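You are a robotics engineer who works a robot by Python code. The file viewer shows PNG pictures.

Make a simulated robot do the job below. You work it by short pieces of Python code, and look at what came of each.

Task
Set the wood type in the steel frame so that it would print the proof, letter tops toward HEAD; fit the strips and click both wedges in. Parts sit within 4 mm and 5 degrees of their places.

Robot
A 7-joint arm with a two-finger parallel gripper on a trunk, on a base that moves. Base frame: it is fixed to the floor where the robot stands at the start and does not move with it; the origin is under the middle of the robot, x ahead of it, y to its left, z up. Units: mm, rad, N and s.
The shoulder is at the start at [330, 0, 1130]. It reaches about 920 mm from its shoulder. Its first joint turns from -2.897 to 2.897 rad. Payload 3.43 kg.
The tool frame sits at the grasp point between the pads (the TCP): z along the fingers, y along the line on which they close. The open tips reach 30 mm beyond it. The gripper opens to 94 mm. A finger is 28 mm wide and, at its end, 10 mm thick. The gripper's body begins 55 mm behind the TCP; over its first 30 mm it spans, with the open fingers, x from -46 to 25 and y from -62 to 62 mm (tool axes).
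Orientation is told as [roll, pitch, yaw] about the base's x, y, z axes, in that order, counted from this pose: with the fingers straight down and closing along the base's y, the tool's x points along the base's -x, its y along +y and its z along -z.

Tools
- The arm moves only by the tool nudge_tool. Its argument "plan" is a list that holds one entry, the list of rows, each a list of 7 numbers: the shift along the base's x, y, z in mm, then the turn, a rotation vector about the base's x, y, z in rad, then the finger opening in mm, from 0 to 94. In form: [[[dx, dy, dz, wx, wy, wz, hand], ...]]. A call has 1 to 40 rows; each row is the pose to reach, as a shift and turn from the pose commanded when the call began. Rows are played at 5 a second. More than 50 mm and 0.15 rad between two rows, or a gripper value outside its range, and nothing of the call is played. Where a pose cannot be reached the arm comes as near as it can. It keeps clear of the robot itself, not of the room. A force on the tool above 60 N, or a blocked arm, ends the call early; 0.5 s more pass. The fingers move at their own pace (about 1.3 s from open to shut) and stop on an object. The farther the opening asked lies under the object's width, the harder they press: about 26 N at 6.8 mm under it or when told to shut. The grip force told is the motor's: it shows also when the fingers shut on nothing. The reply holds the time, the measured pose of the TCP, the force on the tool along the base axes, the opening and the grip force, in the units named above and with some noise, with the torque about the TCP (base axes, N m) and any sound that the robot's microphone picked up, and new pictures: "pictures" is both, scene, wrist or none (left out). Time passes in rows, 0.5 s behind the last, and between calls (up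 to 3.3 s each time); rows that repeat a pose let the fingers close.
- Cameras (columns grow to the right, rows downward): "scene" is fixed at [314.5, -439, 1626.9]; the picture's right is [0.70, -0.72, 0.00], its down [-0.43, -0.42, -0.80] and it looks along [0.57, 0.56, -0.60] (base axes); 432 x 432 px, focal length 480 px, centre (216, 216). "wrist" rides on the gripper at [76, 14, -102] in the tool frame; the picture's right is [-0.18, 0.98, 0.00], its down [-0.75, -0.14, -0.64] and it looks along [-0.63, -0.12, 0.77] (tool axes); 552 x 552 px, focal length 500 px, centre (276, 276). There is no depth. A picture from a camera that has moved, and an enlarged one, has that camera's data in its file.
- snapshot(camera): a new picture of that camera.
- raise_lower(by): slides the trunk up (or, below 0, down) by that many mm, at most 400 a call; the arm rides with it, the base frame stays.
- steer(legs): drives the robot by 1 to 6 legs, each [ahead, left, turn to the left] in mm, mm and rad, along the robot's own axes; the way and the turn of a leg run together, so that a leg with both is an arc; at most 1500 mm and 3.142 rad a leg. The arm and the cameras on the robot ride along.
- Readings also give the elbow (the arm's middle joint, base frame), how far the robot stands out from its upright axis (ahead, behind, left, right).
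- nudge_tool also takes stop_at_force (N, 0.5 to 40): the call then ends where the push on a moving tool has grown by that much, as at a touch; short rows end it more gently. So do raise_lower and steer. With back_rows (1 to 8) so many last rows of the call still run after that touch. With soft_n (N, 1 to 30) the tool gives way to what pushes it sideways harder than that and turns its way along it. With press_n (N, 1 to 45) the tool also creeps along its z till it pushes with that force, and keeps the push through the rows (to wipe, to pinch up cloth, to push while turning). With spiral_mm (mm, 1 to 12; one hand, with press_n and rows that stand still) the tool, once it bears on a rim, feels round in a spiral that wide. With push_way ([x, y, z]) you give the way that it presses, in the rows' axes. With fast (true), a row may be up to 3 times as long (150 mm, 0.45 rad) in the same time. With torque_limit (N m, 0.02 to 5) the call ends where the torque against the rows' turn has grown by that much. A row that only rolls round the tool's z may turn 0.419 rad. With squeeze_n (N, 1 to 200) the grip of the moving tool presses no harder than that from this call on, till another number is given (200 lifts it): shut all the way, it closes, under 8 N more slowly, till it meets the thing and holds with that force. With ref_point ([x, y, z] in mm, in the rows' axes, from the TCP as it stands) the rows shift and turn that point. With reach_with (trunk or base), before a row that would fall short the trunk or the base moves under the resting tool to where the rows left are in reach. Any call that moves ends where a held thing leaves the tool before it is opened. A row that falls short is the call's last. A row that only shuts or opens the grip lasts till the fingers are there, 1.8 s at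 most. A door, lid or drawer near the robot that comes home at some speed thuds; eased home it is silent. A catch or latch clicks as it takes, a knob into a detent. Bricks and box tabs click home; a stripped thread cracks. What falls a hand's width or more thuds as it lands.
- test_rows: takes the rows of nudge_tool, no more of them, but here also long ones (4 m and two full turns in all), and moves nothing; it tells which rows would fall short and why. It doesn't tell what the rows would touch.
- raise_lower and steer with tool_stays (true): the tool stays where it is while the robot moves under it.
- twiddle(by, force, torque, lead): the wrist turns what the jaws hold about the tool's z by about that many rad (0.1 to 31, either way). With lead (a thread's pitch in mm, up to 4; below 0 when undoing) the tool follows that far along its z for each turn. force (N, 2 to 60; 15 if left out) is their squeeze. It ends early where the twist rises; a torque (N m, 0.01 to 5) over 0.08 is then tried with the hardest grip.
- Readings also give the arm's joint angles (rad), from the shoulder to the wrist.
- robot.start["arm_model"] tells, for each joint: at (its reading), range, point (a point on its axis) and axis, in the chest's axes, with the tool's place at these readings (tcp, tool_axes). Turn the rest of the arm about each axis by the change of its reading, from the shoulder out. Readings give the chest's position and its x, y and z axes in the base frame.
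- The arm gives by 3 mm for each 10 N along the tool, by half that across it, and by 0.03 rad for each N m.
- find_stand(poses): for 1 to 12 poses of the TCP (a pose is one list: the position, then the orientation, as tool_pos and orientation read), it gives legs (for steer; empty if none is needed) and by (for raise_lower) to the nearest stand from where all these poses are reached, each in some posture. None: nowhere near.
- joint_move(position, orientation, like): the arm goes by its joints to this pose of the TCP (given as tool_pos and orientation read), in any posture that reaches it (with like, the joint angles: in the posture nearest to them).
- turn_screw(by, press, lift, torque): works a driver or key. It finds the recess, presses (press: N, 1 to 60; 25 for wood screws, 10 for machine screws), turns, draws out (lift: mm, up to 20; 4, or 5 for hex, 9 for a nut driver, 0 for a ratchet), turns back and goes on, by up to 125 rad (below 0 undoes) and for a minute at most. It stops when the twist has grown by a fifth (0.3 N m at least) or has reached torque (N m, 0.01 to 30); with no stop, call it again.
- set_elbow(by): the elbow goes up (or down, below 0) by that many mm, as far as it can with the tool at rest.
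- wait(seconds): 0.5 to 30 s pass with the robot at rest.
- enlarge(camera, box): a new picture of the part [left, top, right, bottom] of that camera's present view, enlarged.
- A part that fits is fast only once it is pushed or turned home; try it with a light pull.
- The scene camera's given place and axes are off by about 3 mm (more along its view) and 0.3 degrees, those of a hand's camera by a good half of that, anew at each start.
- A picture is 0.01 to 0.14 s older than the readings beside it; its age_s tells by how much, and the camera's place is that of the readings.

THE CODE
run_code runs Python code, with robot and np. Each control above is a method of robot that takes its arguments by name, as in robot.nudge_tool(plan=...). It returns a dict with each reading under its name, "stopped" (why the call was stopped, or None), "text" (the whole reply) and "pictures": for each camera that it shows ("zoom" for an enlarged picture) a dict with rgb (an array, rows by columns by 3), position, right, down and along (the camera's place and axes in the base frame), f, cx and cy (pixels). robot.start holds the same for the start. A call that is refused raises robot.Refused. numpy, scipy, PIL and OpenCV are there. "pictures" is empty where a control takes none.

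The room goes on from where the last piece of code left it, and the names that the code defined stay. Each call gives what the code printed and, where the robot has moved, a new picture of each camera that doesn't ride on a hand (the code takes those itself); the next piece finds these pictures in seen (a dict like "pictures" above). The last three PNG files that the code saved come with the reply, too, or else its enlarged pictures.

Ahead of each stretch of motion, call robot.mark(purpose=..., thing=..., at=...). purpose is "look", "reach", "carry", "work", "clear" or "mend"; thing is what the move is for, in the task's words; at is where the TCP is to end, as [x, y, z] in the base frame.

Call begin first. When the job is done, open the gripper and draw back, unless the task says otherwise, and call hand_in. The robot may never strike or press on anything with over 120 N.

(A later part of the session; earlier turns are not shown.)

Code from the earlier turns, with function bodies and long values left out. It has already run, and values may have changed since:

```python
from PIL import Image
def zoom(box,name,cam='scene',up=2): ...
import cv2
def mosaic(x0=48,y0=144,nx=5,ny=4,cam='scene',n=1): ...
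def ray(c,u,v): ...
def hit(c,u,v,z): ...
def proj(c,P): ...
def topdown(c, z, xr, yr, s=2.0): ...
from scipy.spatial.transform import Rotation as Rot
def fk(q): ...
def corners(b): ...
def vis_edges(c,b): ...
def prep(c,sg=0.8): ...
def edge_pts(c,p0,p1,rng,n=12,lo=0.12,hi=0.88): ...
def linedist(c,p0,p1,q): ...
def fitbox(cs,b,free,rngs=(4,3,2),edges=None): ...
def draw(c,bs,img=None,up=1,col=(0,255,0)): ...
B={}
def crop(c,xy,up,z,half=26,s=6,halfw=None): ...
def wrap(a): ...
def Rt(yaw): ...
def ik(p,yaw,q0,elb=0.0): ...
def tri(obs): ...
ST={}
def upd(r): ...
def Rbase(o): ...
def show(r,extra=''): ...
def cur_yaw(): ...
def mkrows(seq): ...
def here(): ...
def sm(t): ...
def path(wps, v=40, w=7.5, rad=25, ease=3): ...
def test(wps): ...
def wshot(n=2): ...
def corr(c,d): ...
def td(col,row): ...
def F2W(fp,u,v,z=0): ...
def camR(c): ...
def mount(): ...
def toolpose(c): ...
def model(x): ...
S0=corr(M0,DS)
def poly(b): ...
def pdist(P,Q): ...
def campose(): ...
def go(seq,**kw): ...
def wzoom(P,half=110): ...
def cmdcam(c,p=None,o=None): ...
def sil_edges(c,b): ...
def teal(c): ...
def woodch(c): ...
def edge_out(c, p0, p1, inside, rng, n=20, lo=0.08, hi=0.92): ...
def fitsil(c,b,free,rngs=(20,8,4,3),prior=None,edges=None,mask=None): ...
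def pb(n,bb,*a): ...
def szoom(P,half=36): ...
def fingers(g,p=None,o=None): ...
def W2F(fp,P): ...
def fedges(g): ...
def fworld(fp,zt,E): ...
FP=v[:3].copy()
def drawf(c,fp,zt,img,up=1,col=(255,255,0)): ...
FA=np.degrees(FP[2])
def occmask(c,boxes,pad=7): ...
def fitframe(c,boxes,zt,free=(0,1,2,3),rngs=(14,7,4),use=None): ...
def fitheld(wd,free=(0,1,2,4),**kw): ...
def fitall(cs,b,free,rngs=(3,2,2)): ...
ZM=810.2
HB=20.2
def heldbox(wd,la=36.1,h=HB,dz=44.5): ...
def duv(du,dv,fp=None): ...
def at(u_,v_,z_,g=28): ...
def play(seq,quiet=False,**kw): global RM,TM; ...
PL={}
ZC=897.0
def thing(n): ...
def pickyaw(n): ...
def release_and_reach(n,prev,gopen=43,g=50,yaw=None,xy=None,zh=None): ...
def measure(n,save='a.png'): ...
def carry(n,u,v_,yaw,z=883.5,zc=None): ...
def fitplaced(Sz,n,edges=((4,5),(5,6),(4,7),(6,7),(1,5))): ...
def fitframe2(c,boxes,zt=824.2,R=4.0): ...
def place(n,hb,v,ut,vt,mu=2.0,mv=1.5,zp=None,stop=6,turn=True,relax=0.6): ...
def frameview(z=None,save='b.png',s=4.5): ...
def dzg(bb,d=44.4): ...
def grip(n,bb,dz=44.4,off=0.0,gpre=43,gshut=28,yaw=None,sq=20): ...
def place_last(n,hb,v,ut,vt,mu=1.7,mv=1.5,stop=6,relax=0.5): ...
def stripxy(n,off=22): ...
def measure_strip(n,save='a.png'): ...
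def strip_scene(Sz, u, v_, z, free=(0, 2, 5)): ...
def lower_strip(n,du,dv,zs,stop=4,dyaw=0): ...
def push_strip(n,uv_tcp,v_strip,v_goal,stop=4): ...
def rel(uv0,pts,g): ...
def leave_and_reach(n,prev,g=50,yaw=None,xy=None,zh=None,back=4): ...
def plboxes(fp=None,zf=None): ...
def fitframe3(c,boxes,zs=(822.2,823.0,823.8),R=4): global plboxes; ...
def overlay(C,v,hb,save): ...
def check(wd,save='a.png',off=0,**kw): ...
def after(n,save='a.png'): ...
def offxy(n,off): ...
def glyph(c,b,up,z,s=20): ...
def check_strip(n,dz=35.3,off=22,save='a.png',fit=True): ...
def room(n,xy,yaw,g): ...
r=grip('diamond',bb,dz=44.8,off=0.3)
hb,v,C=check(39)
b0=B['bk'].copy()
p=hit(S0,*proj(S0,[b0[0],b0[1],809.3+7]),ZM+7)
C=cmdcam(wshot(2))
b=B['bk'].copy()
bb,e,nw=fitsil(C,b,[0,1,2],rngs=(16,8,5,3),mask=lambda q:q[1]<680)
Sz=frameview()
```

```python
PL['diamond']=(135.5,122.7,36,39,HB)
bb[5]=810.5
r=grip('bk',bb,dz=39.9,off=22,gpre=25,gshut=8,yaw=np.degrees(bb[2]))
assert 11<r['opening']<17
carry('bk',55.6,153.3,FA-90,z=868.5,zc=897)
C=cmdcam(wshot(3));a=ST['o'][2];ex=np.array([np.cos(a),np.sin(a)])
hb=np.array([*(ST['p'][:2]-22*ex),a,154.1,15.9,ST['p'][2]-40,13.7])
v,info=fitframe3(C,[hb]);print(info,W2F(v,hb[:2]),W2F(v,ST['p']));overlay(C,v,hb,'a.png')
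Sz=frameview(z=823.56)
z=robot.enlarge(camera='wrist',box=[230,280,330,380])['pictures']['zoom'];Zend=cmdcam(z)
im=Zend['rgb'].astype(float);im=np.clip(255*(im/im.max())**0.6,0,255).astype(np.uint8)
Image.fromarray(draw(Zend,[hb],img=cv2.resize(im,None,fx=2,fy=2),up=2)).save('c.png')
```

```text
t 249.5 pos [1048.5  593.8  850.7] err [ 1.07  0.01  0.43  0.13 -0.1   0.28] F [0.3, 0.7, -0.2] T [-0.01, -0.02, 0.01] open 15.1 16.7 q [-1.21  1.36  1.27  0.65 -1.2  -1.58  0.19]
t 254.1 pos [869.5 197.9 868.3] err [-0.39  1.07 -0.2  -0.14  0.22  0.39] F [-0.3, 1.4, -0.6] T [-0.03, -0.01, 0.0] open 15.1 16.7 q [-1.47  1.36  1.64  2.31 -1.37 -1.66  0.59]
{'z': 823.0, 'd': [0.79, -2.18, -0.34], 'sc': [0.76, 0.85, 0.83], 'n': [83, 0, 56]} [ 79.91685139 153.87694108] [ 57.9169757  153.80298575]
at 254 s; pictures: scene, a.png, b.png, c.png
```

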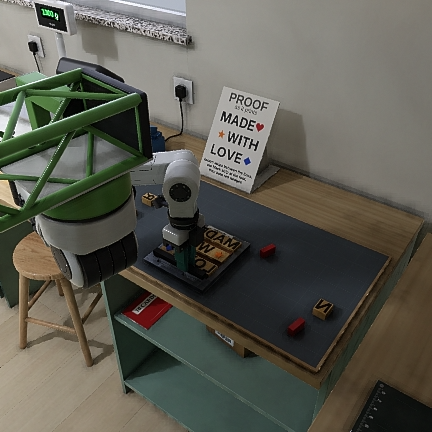

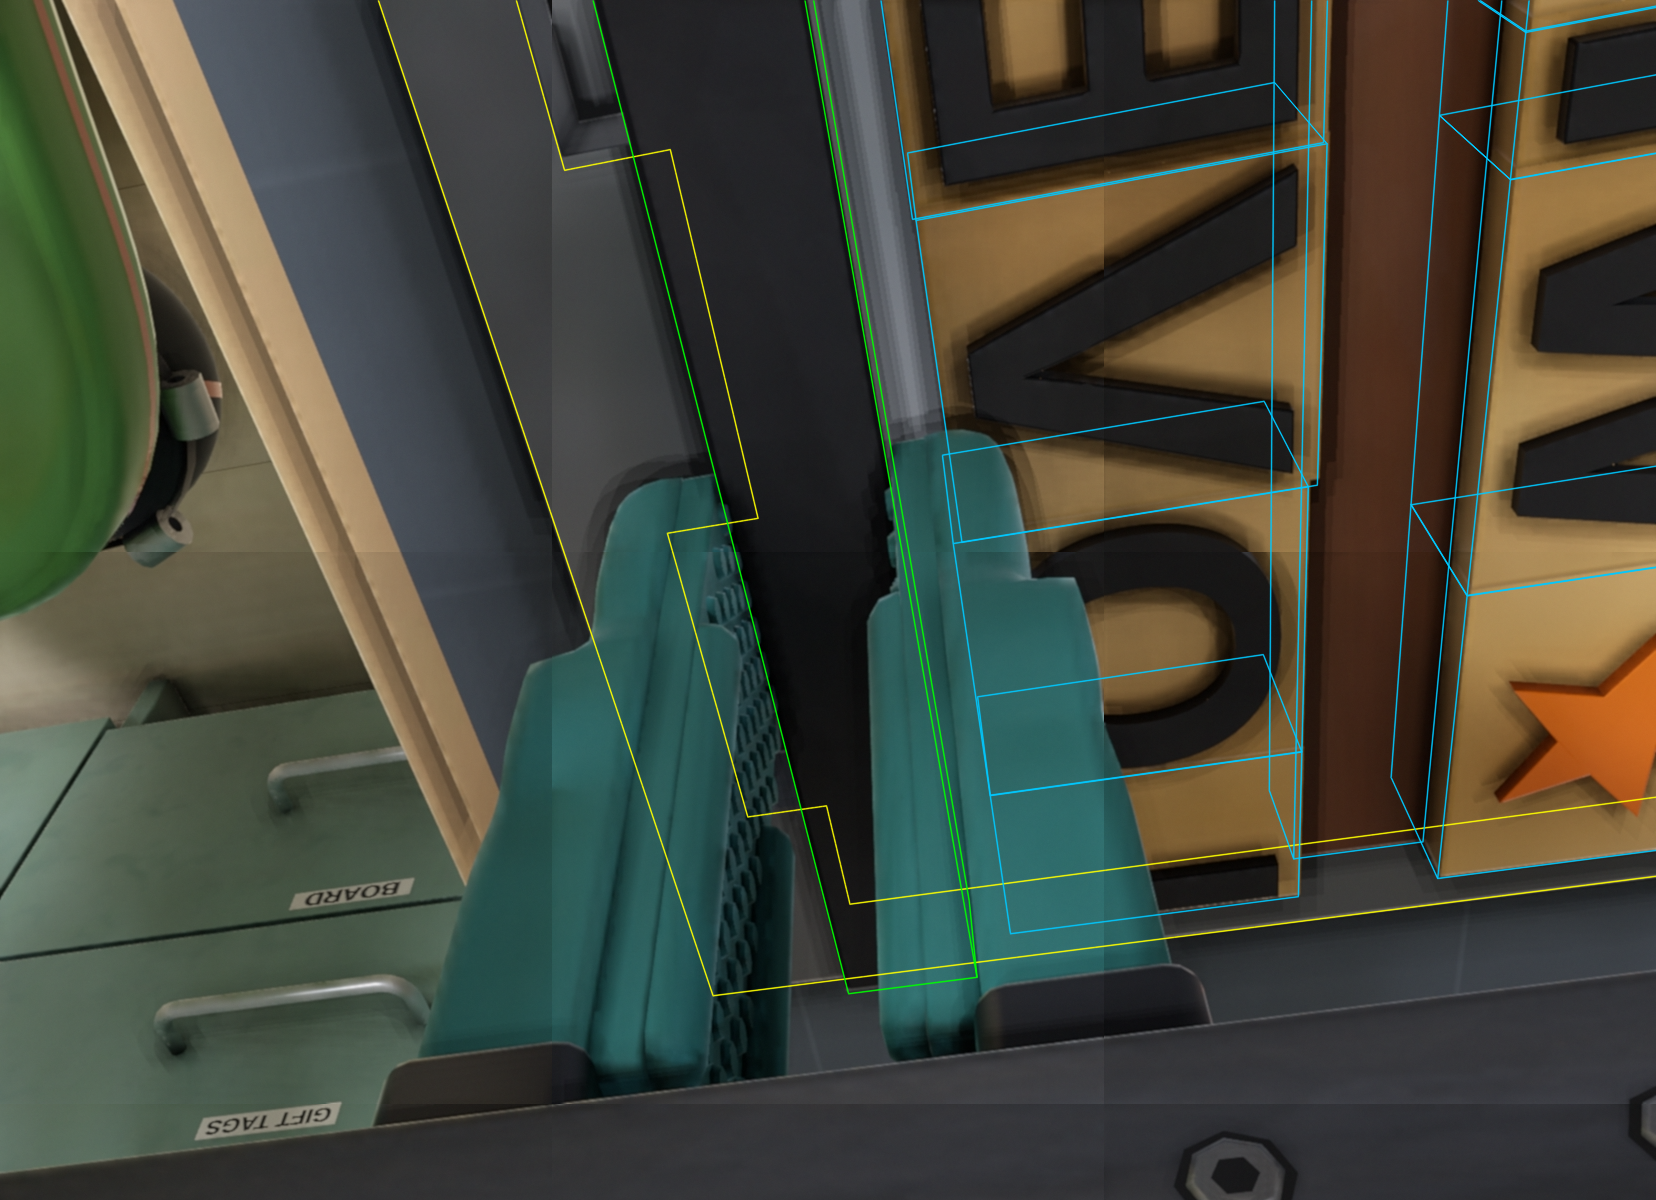

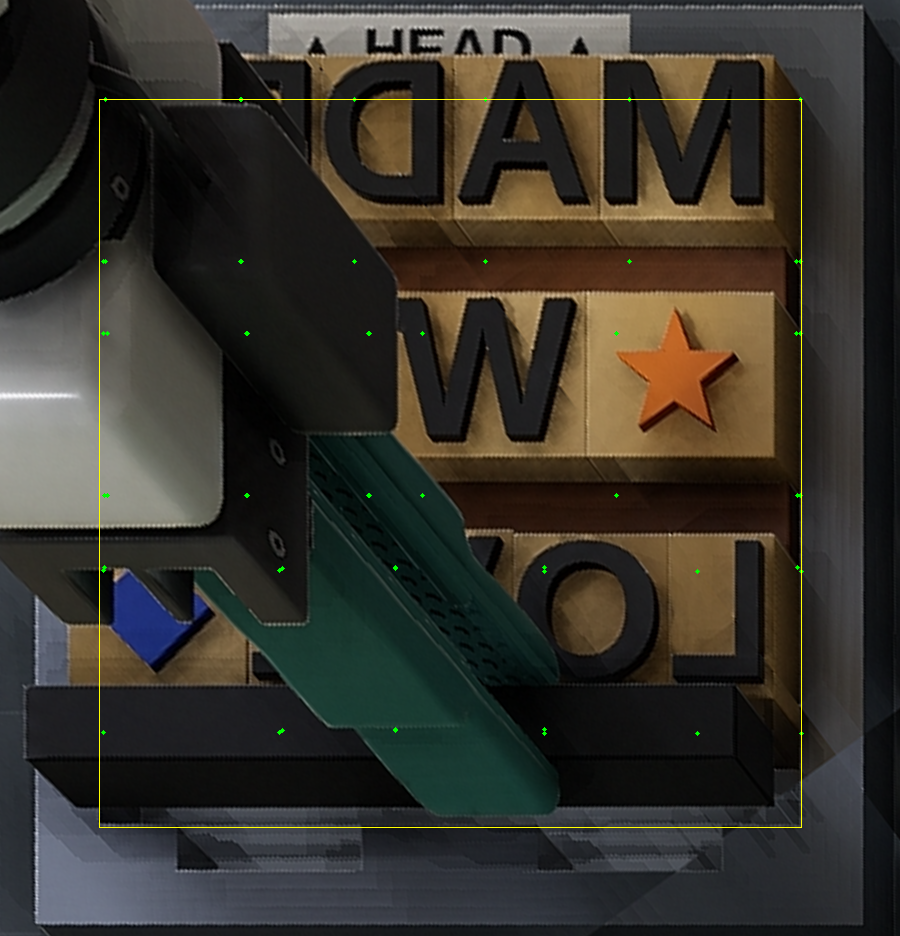

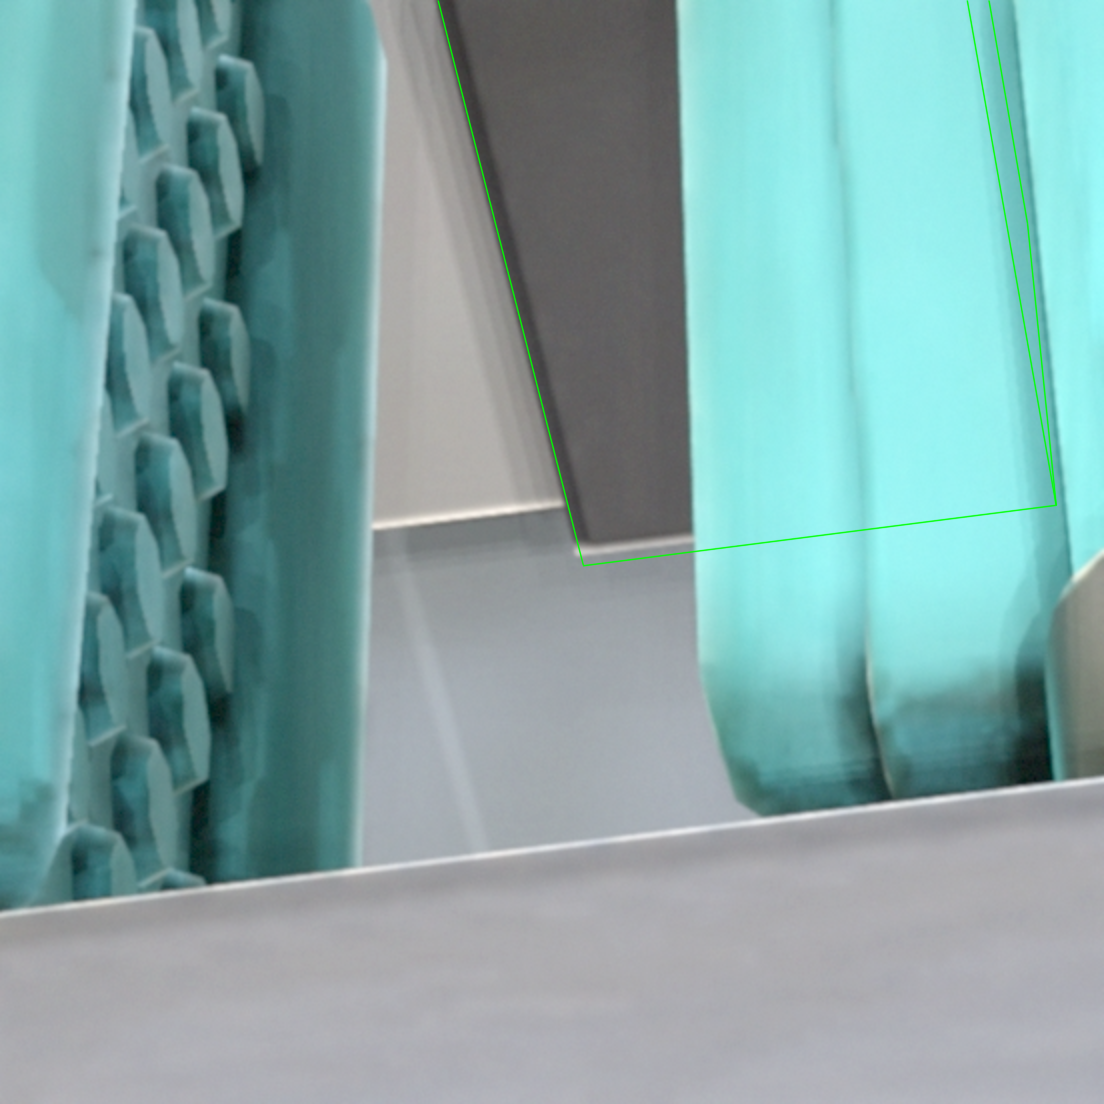

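```python
robot.mark(purpose='carry',thing='black strip',at=list(ST['p']+duv(-1.8,-5.6)+[0,0,-3.2]))
pts=[(79.2,153.2,867.6),(78.4,152.2,866.4),(78,151.2,865.6),(78,150.3,865.3),(78,149.6,865.3),(78,149.0,865.3),(78,148.5,865.3),(78,148.1,865.3),(78,147.8,865.3)]
seq=rel((79.8,153.85),pts,8)
for s_ in seq:s_[3]-=0.2
r=go(seq,stop_at_force=3)
def bkcheck():
    C=cmdcam(wshot(3));a=ST['o'][2];ex=np.array([np.cos(a),np.sin(a)])
    hb=np.array([*(ST['p'][:2]-22.4*ex),a,154.1,15.9,ST['p'][2]-40,13.7])
    v,info=fitframe3(C,[hb]);print(info,W2F(v,hb[:2]),np.degrees(a-v[2])+90,hb[5]-v[3]);overlay(C,v,hb,'a.png')
    Sz=frameview(z=823.56);return C,v,hb,Sz
C,v,hb,Sz=bkcheck()
```

```text
t 256.6 pos [875.3 196.2 865.2] err [ 0.    0.    0.    0.17 -0.07  0.11] F [-0.8, -0.2, 0.4] T [-0.02, 0.02, 0.07] open 15.1 16.8 q [-1.45  1.36  1.64  2.3  -1.36 -1.66  0.6 ]
   >> stopped in row 9: the force on the tool changed by as much as was asked; the commanded pose now lies on the row's line, as far along as the tool got
{'z': 823.8, 'd': [0.37, 0.02, -0.2], 'sc': [0.66, 0.74, 0.78], 'n': [74, 0, 34]} [ 76.70365158 148.36266006] -0.08331521224872063 1.3832105432024946
at 257 s; pictures: scene, a.png, b.png
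```

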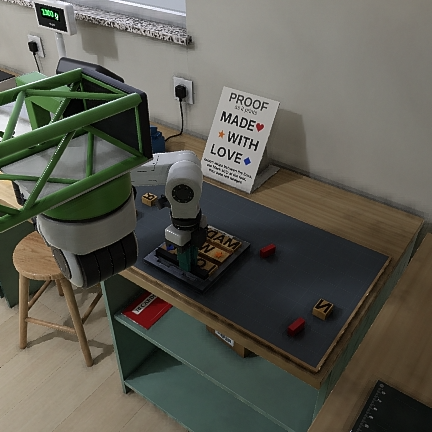

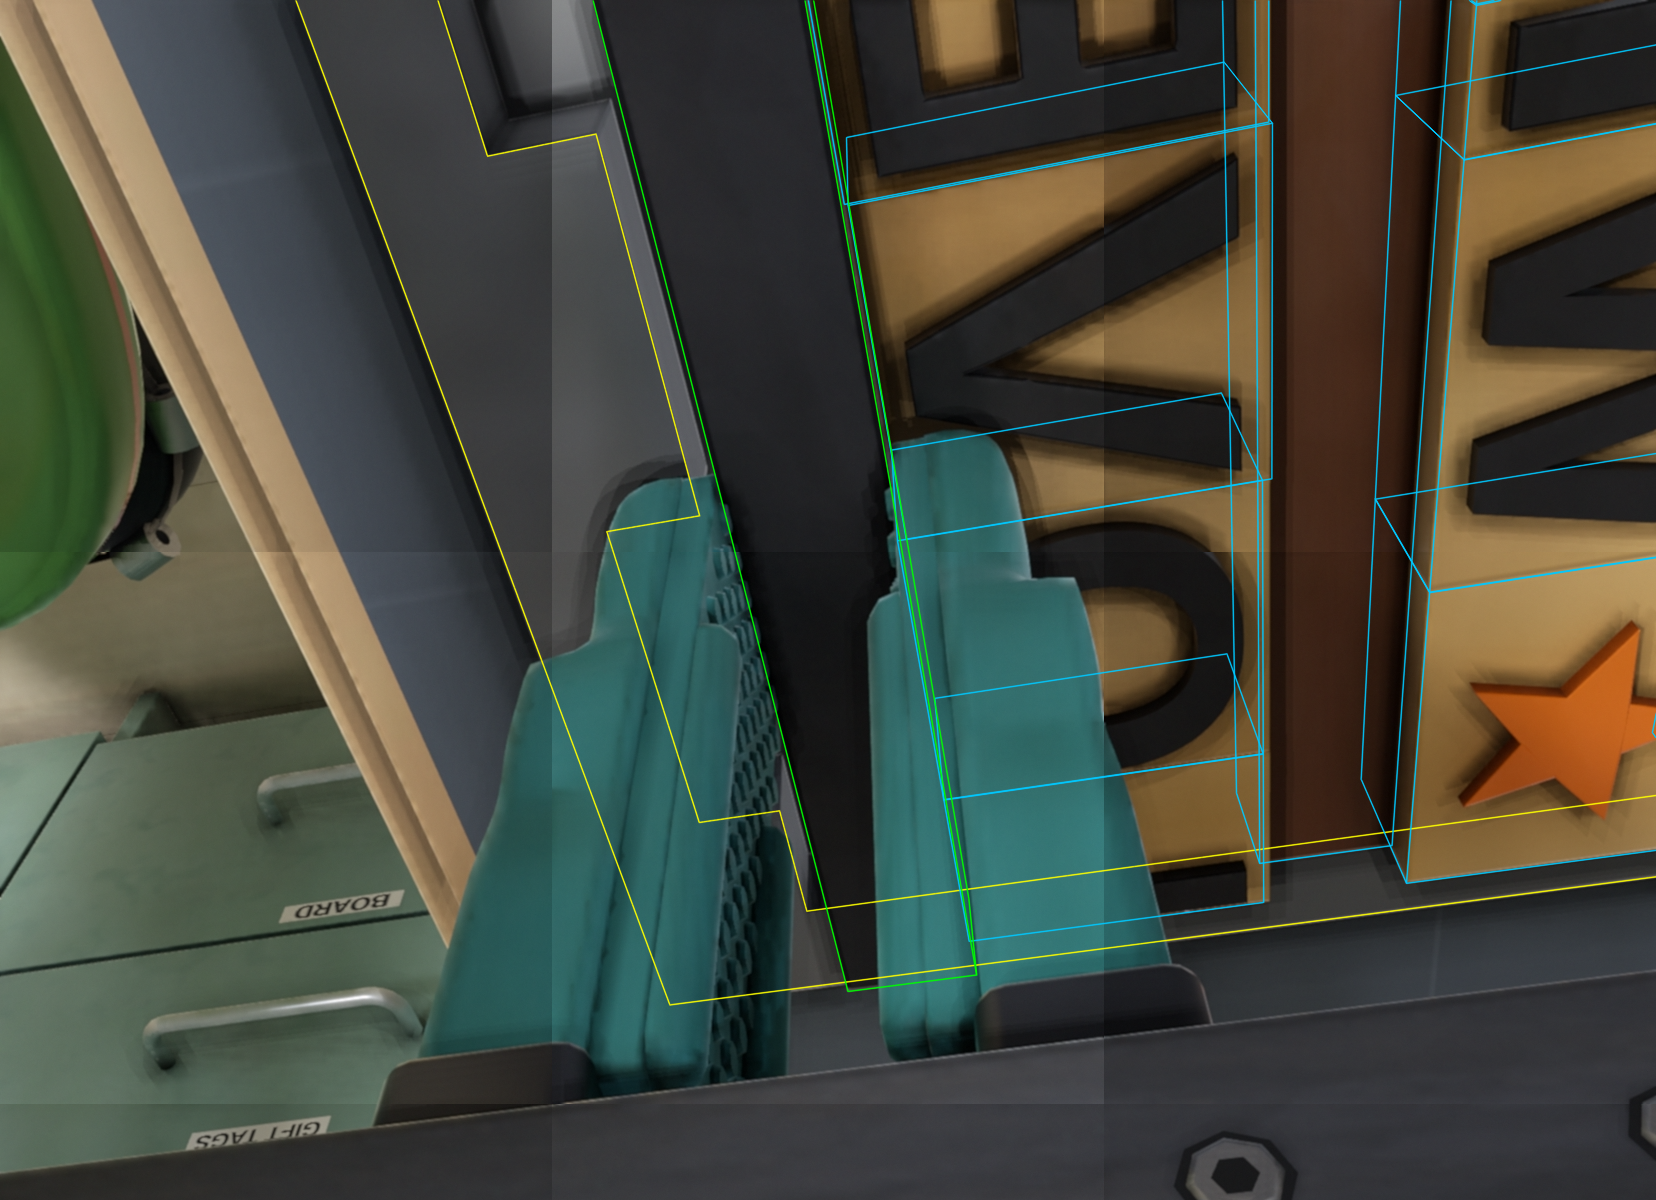

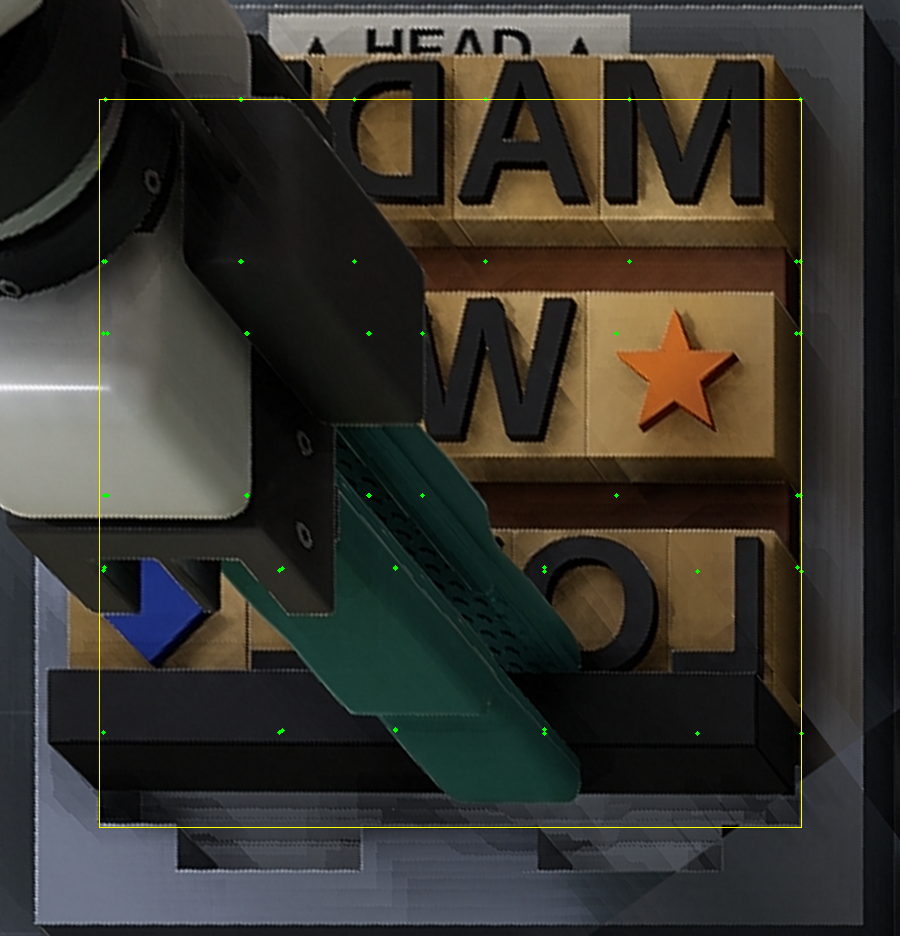

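```python
def bk_scene(Sz,vc):
    im=crop(Sz,F2W(FP,78,145)[:2],FA,823.56,half=20,s=9,halfw=96).astype(float)
    return np.clip(255*(im/255)**0.5*1.3,0,255).astype(np.uint8)
im0=bk_scene(Sz,148.3)
robot.mark(purpose='carry',thing='black strip',at=list(ST['p']+duv(1.0,0.6)))
p0=ST['p'][2]
r=go(rel((77,148.2),[(77.4,148.6,p0),(78,148.8,p0)],8))
C,v,hb,Sz=bkcheck()
im=np.vstack([im0,bk_scene(Sz,148.8)])
for u_ in (0,156): cv2.line(im,(int((96+78-u_)*9),0),(int((96+78-u_)*9),719),(255,255,0),1)
Image.fromarray(im).save('b.png')
```

```text
t 257.1 pos [874.7 196.9 865.1] err [ 0.06 -0.21 -0.11  0.1  -0.23  0.11] F [0.3, -0.3, 1.6] T [-0.07, -0.04, 0.02] open 15.1 16.3 q [-1.46  1.36  1.64  2.3  -1.36 -1.66  0.6 ]
{'z': 823.8, 'd': [0.01, 0.35, -0.01], 'sc': [0.65, 0.68, 0.77], 'n': [71, 0, 34]} [ 77.24821632 148.59578606] -0.1925681125233467 1.34498417704242
at 257 s; pictures: scene, a.png, b.png
```

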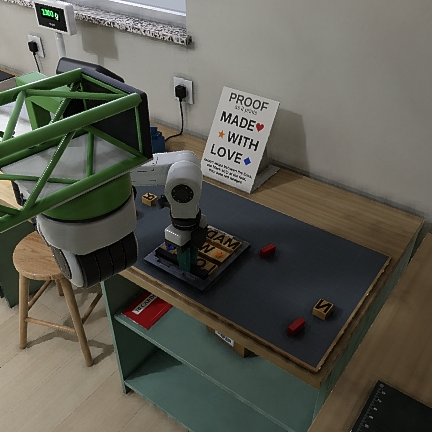

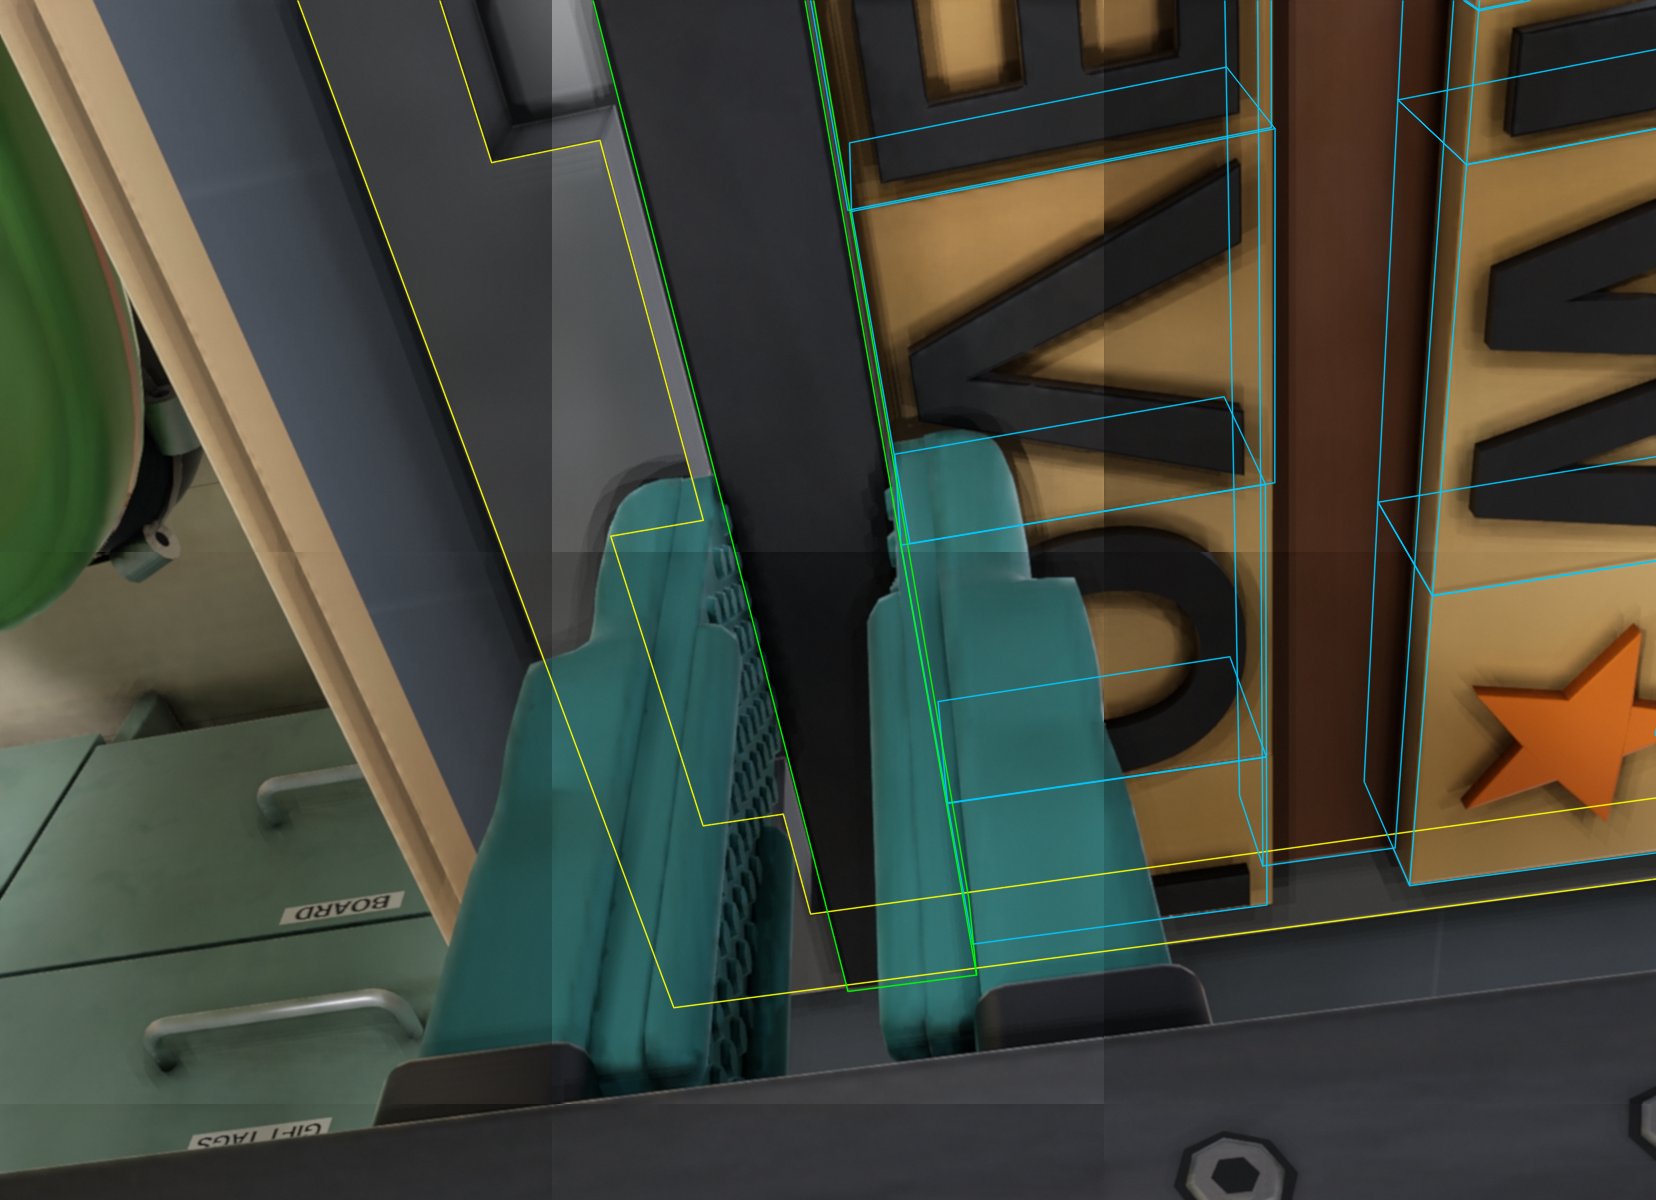

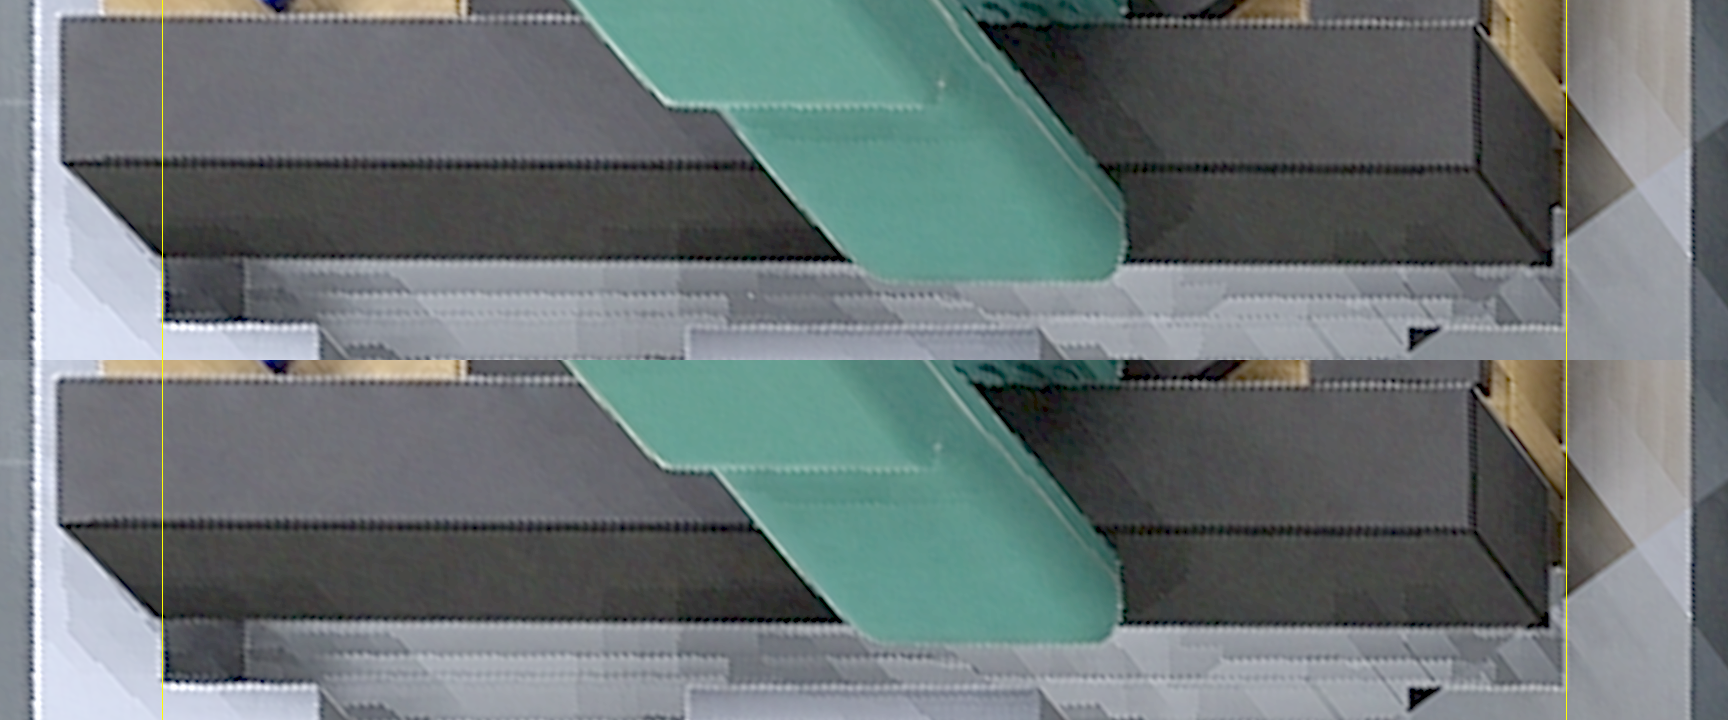

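```python
im0=bk_scene(Sz,148.5)
robot.mark(purpose='carry',thing='black strip',at=list(ST['p']+duv(0.7,0.3)))
p0=ST['p'][2]
r=go(rel((77.3,148.5),[(77.7,148.7,p0),(78.0,148.8,p0)],8))
C,v,hb,Sz=bkcheck()
im=np.vstack([im0,bk_scene(Sz,148.8)])
for u_ in (0,156): cv2.line(im,(int((96+78-u_)*9),0),(int((96+78-u_)*9),719),(255,255,0),1)
Image.fromarray(im).save('b.png')
import os;os.remove('a.png')
```

```text
t 257.7 pos [874.  197.4 864.8] err [-0.21 -0.36 -0.35  0.08 -0.27 -0.01] F [-0.2, -1.6, 2.1] T [-0.04, -0.03, -0.01] open 15.1 17.8 q [-1.46  1.36  1.64  2.3  -1.36 -1.66  0.6 ]
{'z': 823.8, 'd': [0.13, 0.24, 0.02], 'sc': [0.56, 0.68, 0.77], 'n': [72, 0, 45]} [ 78.07735209 148.99142452] -0.21098709035416618 1.34498417704242
at 258 s; pictures: scene, b.png
```

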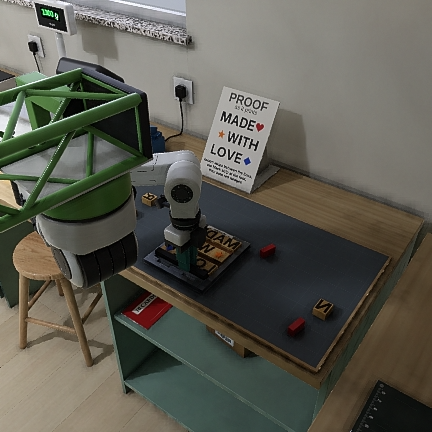

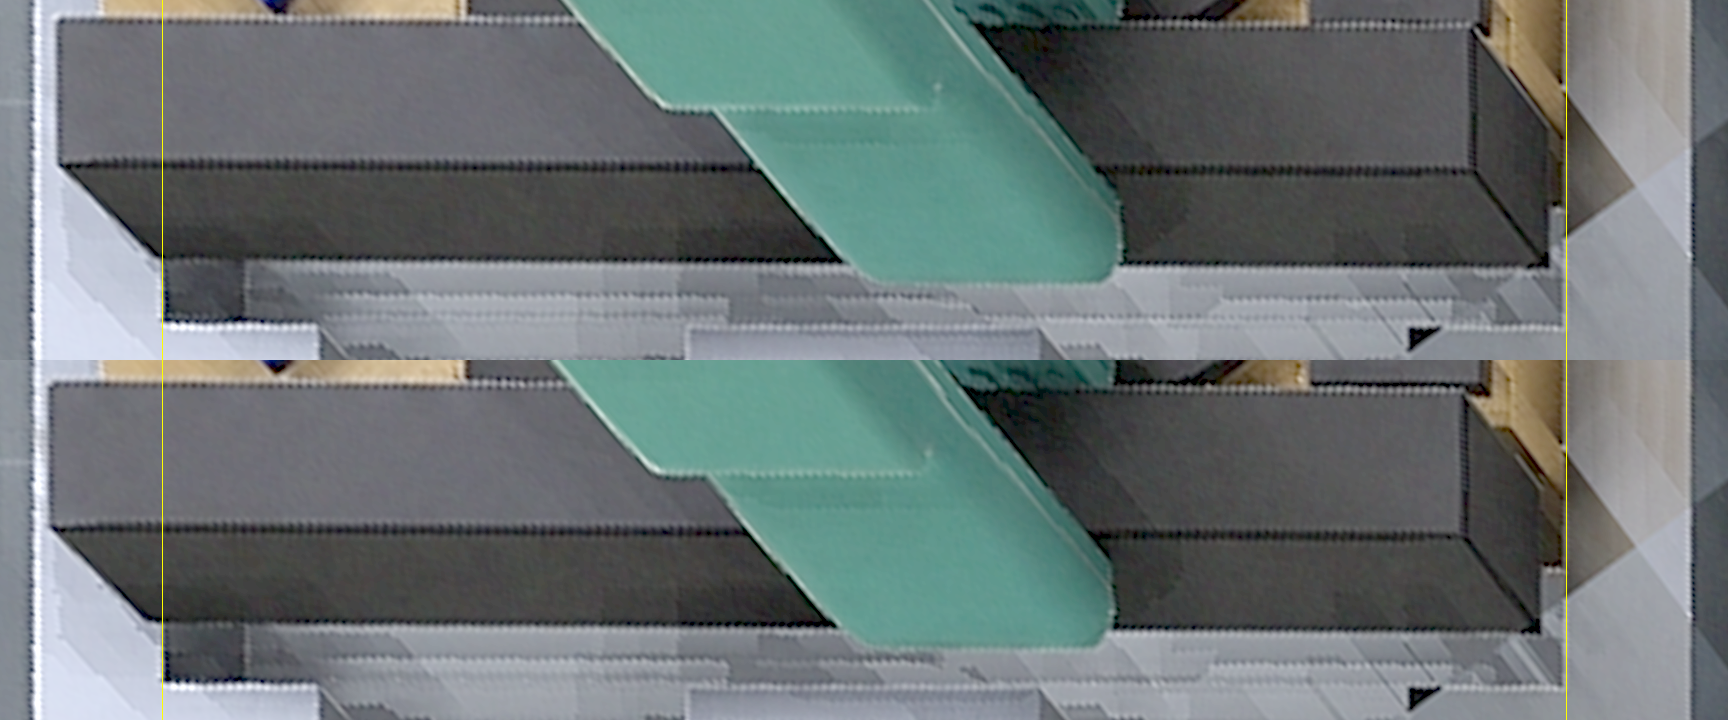

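```python
p0=ST['p'].copy();y0=cur_yaw()
robot.mark(purpose='clear',thing='black strip',at=list(p0+[0,0,1]))
r=go([np.r_[p0+[0,0,0.8],y0,8],np.r_[p0+[0,0,0.8],y0,23]])
Sz=frameview(z=827.1)
C=cmdcam(wshot(2));PL['bk']=(78,148.8,16,154,14)
v,info=fitframe3(C,[]);print(info);overlay(C,v,None,'a.png')
```

```text
t 258.5 pos [874.2 197.6 867. ] err [-0.01 -0.15  1.02  0.2  -0.25 -0.03] F [0.0, -0.6, 0.3] T [-0.02, -0.02, 0.0] open 23.4 0.0 q [-1.46  1.36  1.64  2.3  -1.36 -1.66  0.6 ]
{'z': 823.8, 'd': [0.07, -0.17, 0.09], 'sc': [0.68, 0.74, 0.76], 'n': [82, 0, 28]}
at 259 s; pictures: scene, b.png, a.png
```

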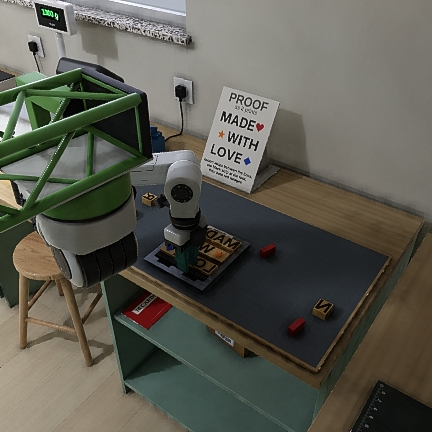

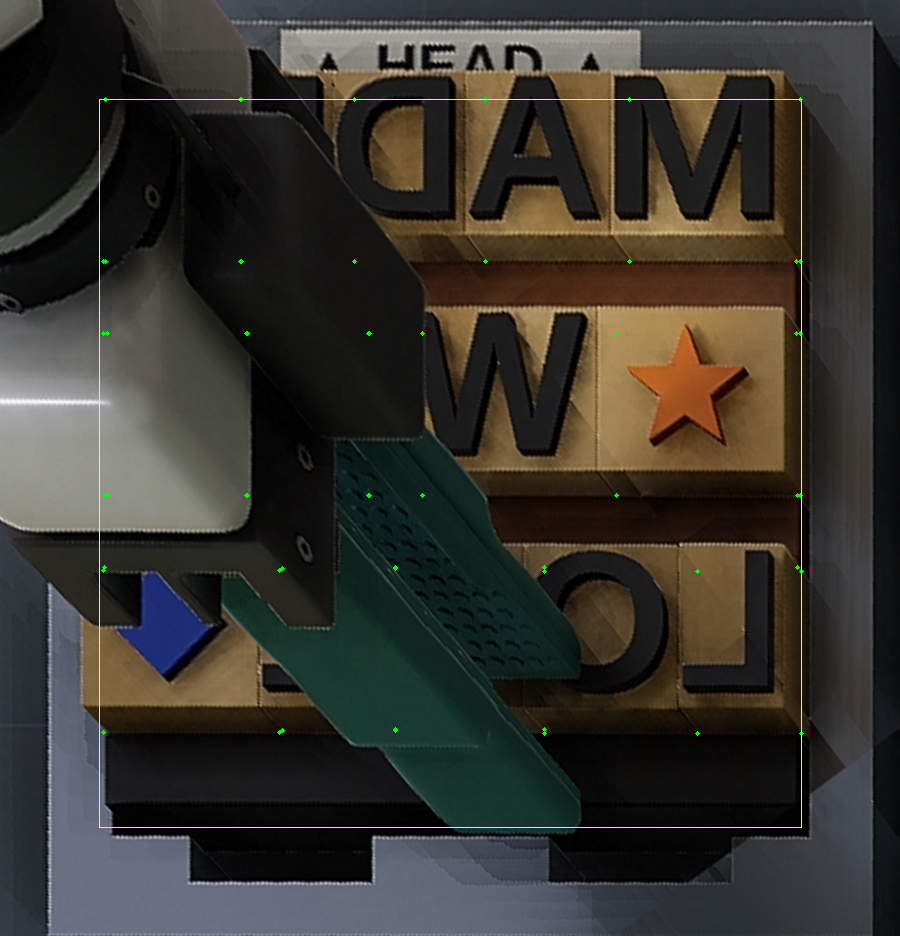

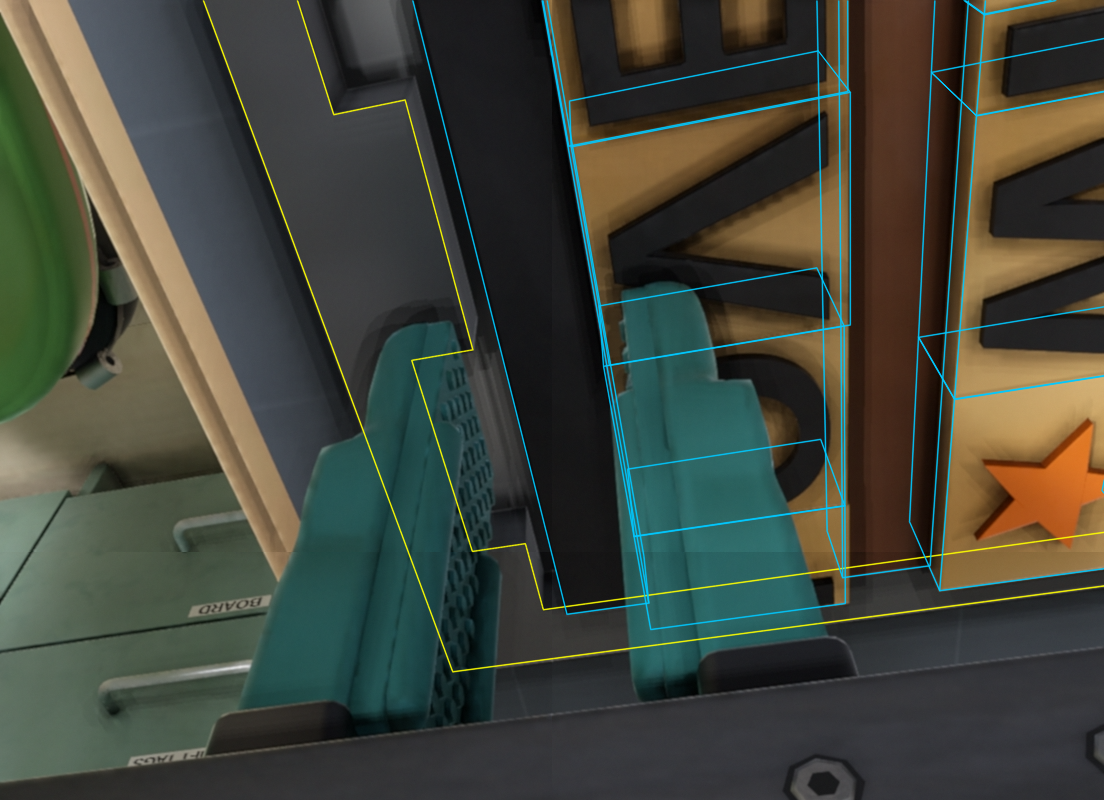

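```python
for n in ('L','O','V','E1','diamond'): PL[n]=(PL[n][0],122.3,36,PL[n][3],HB)
PL['bk']=(78,148.5,16,154,14)
def lift_and_reach(n,g=32,zh=878):
    p0=ST['p'].copy();y0=cur_yaw();b=B[n];yw=np.degrees(b[2]);g0=ST['gc']
    robot.mark(purpose='reach',thing=thing(n),at=[b[0],b[1],ZM+45])
    return go(path([[p0[0],p0[1],ZC-4,y0,g0],[b[0],b[1],ZC,yw,g],[b[0],b[1],zh,yw,g]],rad=22))
def measure_w(n):
    b=B[n].copy();z=cmdcam(wzoom([*b[:2],ZM+12],half=90));b[5]=810.4;b[3:5]=40,13.7;b[6]=HB
    bb,e,nw=fitsil(z,b,[0,1,2,3,4],rngs=(25,10,5,3),prior=[5,5,0.1,1,1,0.5,0.5]);pb(n,bb,e,nw);print('   moved',(bb[:2]-b[:2]).round(2),np.degrees(bb[2]-b[2]).round(2))
    im=cv2.resize(z['rgb'],None,fx=1.6,fy=1.6,interpolation=cv2.INTER_CUBIC)
    Image.fromarray(np.hstack([im,draw(z,[bb],up=1.6)])).save('a.png');return bb
lift_and_reach('w1')
bb=measure_w('w1')
Sz=frameview(z=827.1)
z=szoom(F2W(FP,78,165,820),half=22);im=z['rgb'].astype(float);Image.fromarray(cv2.resize(np.clip(255*(im/255)**0.6*1.2,0,255).astype(np.uint8),None,fx=3,fy=3,interpolation=cv2.INTER_CUBIC)).save('c.png')
```

```text
t 262.4 pos [1062.9  104.4  878.3] err [-0.19  0.06  0.3   0.07  0.39  0.29] F [-0.1, 0.3, 0.2] T [0.0, 0.0, 0.02] open 32.5 0.0 q [-0.88  1.33  1.46  1.71 -1.35 -1.71 -0.61]
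w1 [1061.94  102.84] -11.54 [ 40.39  13.84 810.4   20.2 ] [  0.02 120.  ]
   moved [-1.12 -1.53] -0.17
at 262 s; pictures: scene, a.png, b.png, c.png
```

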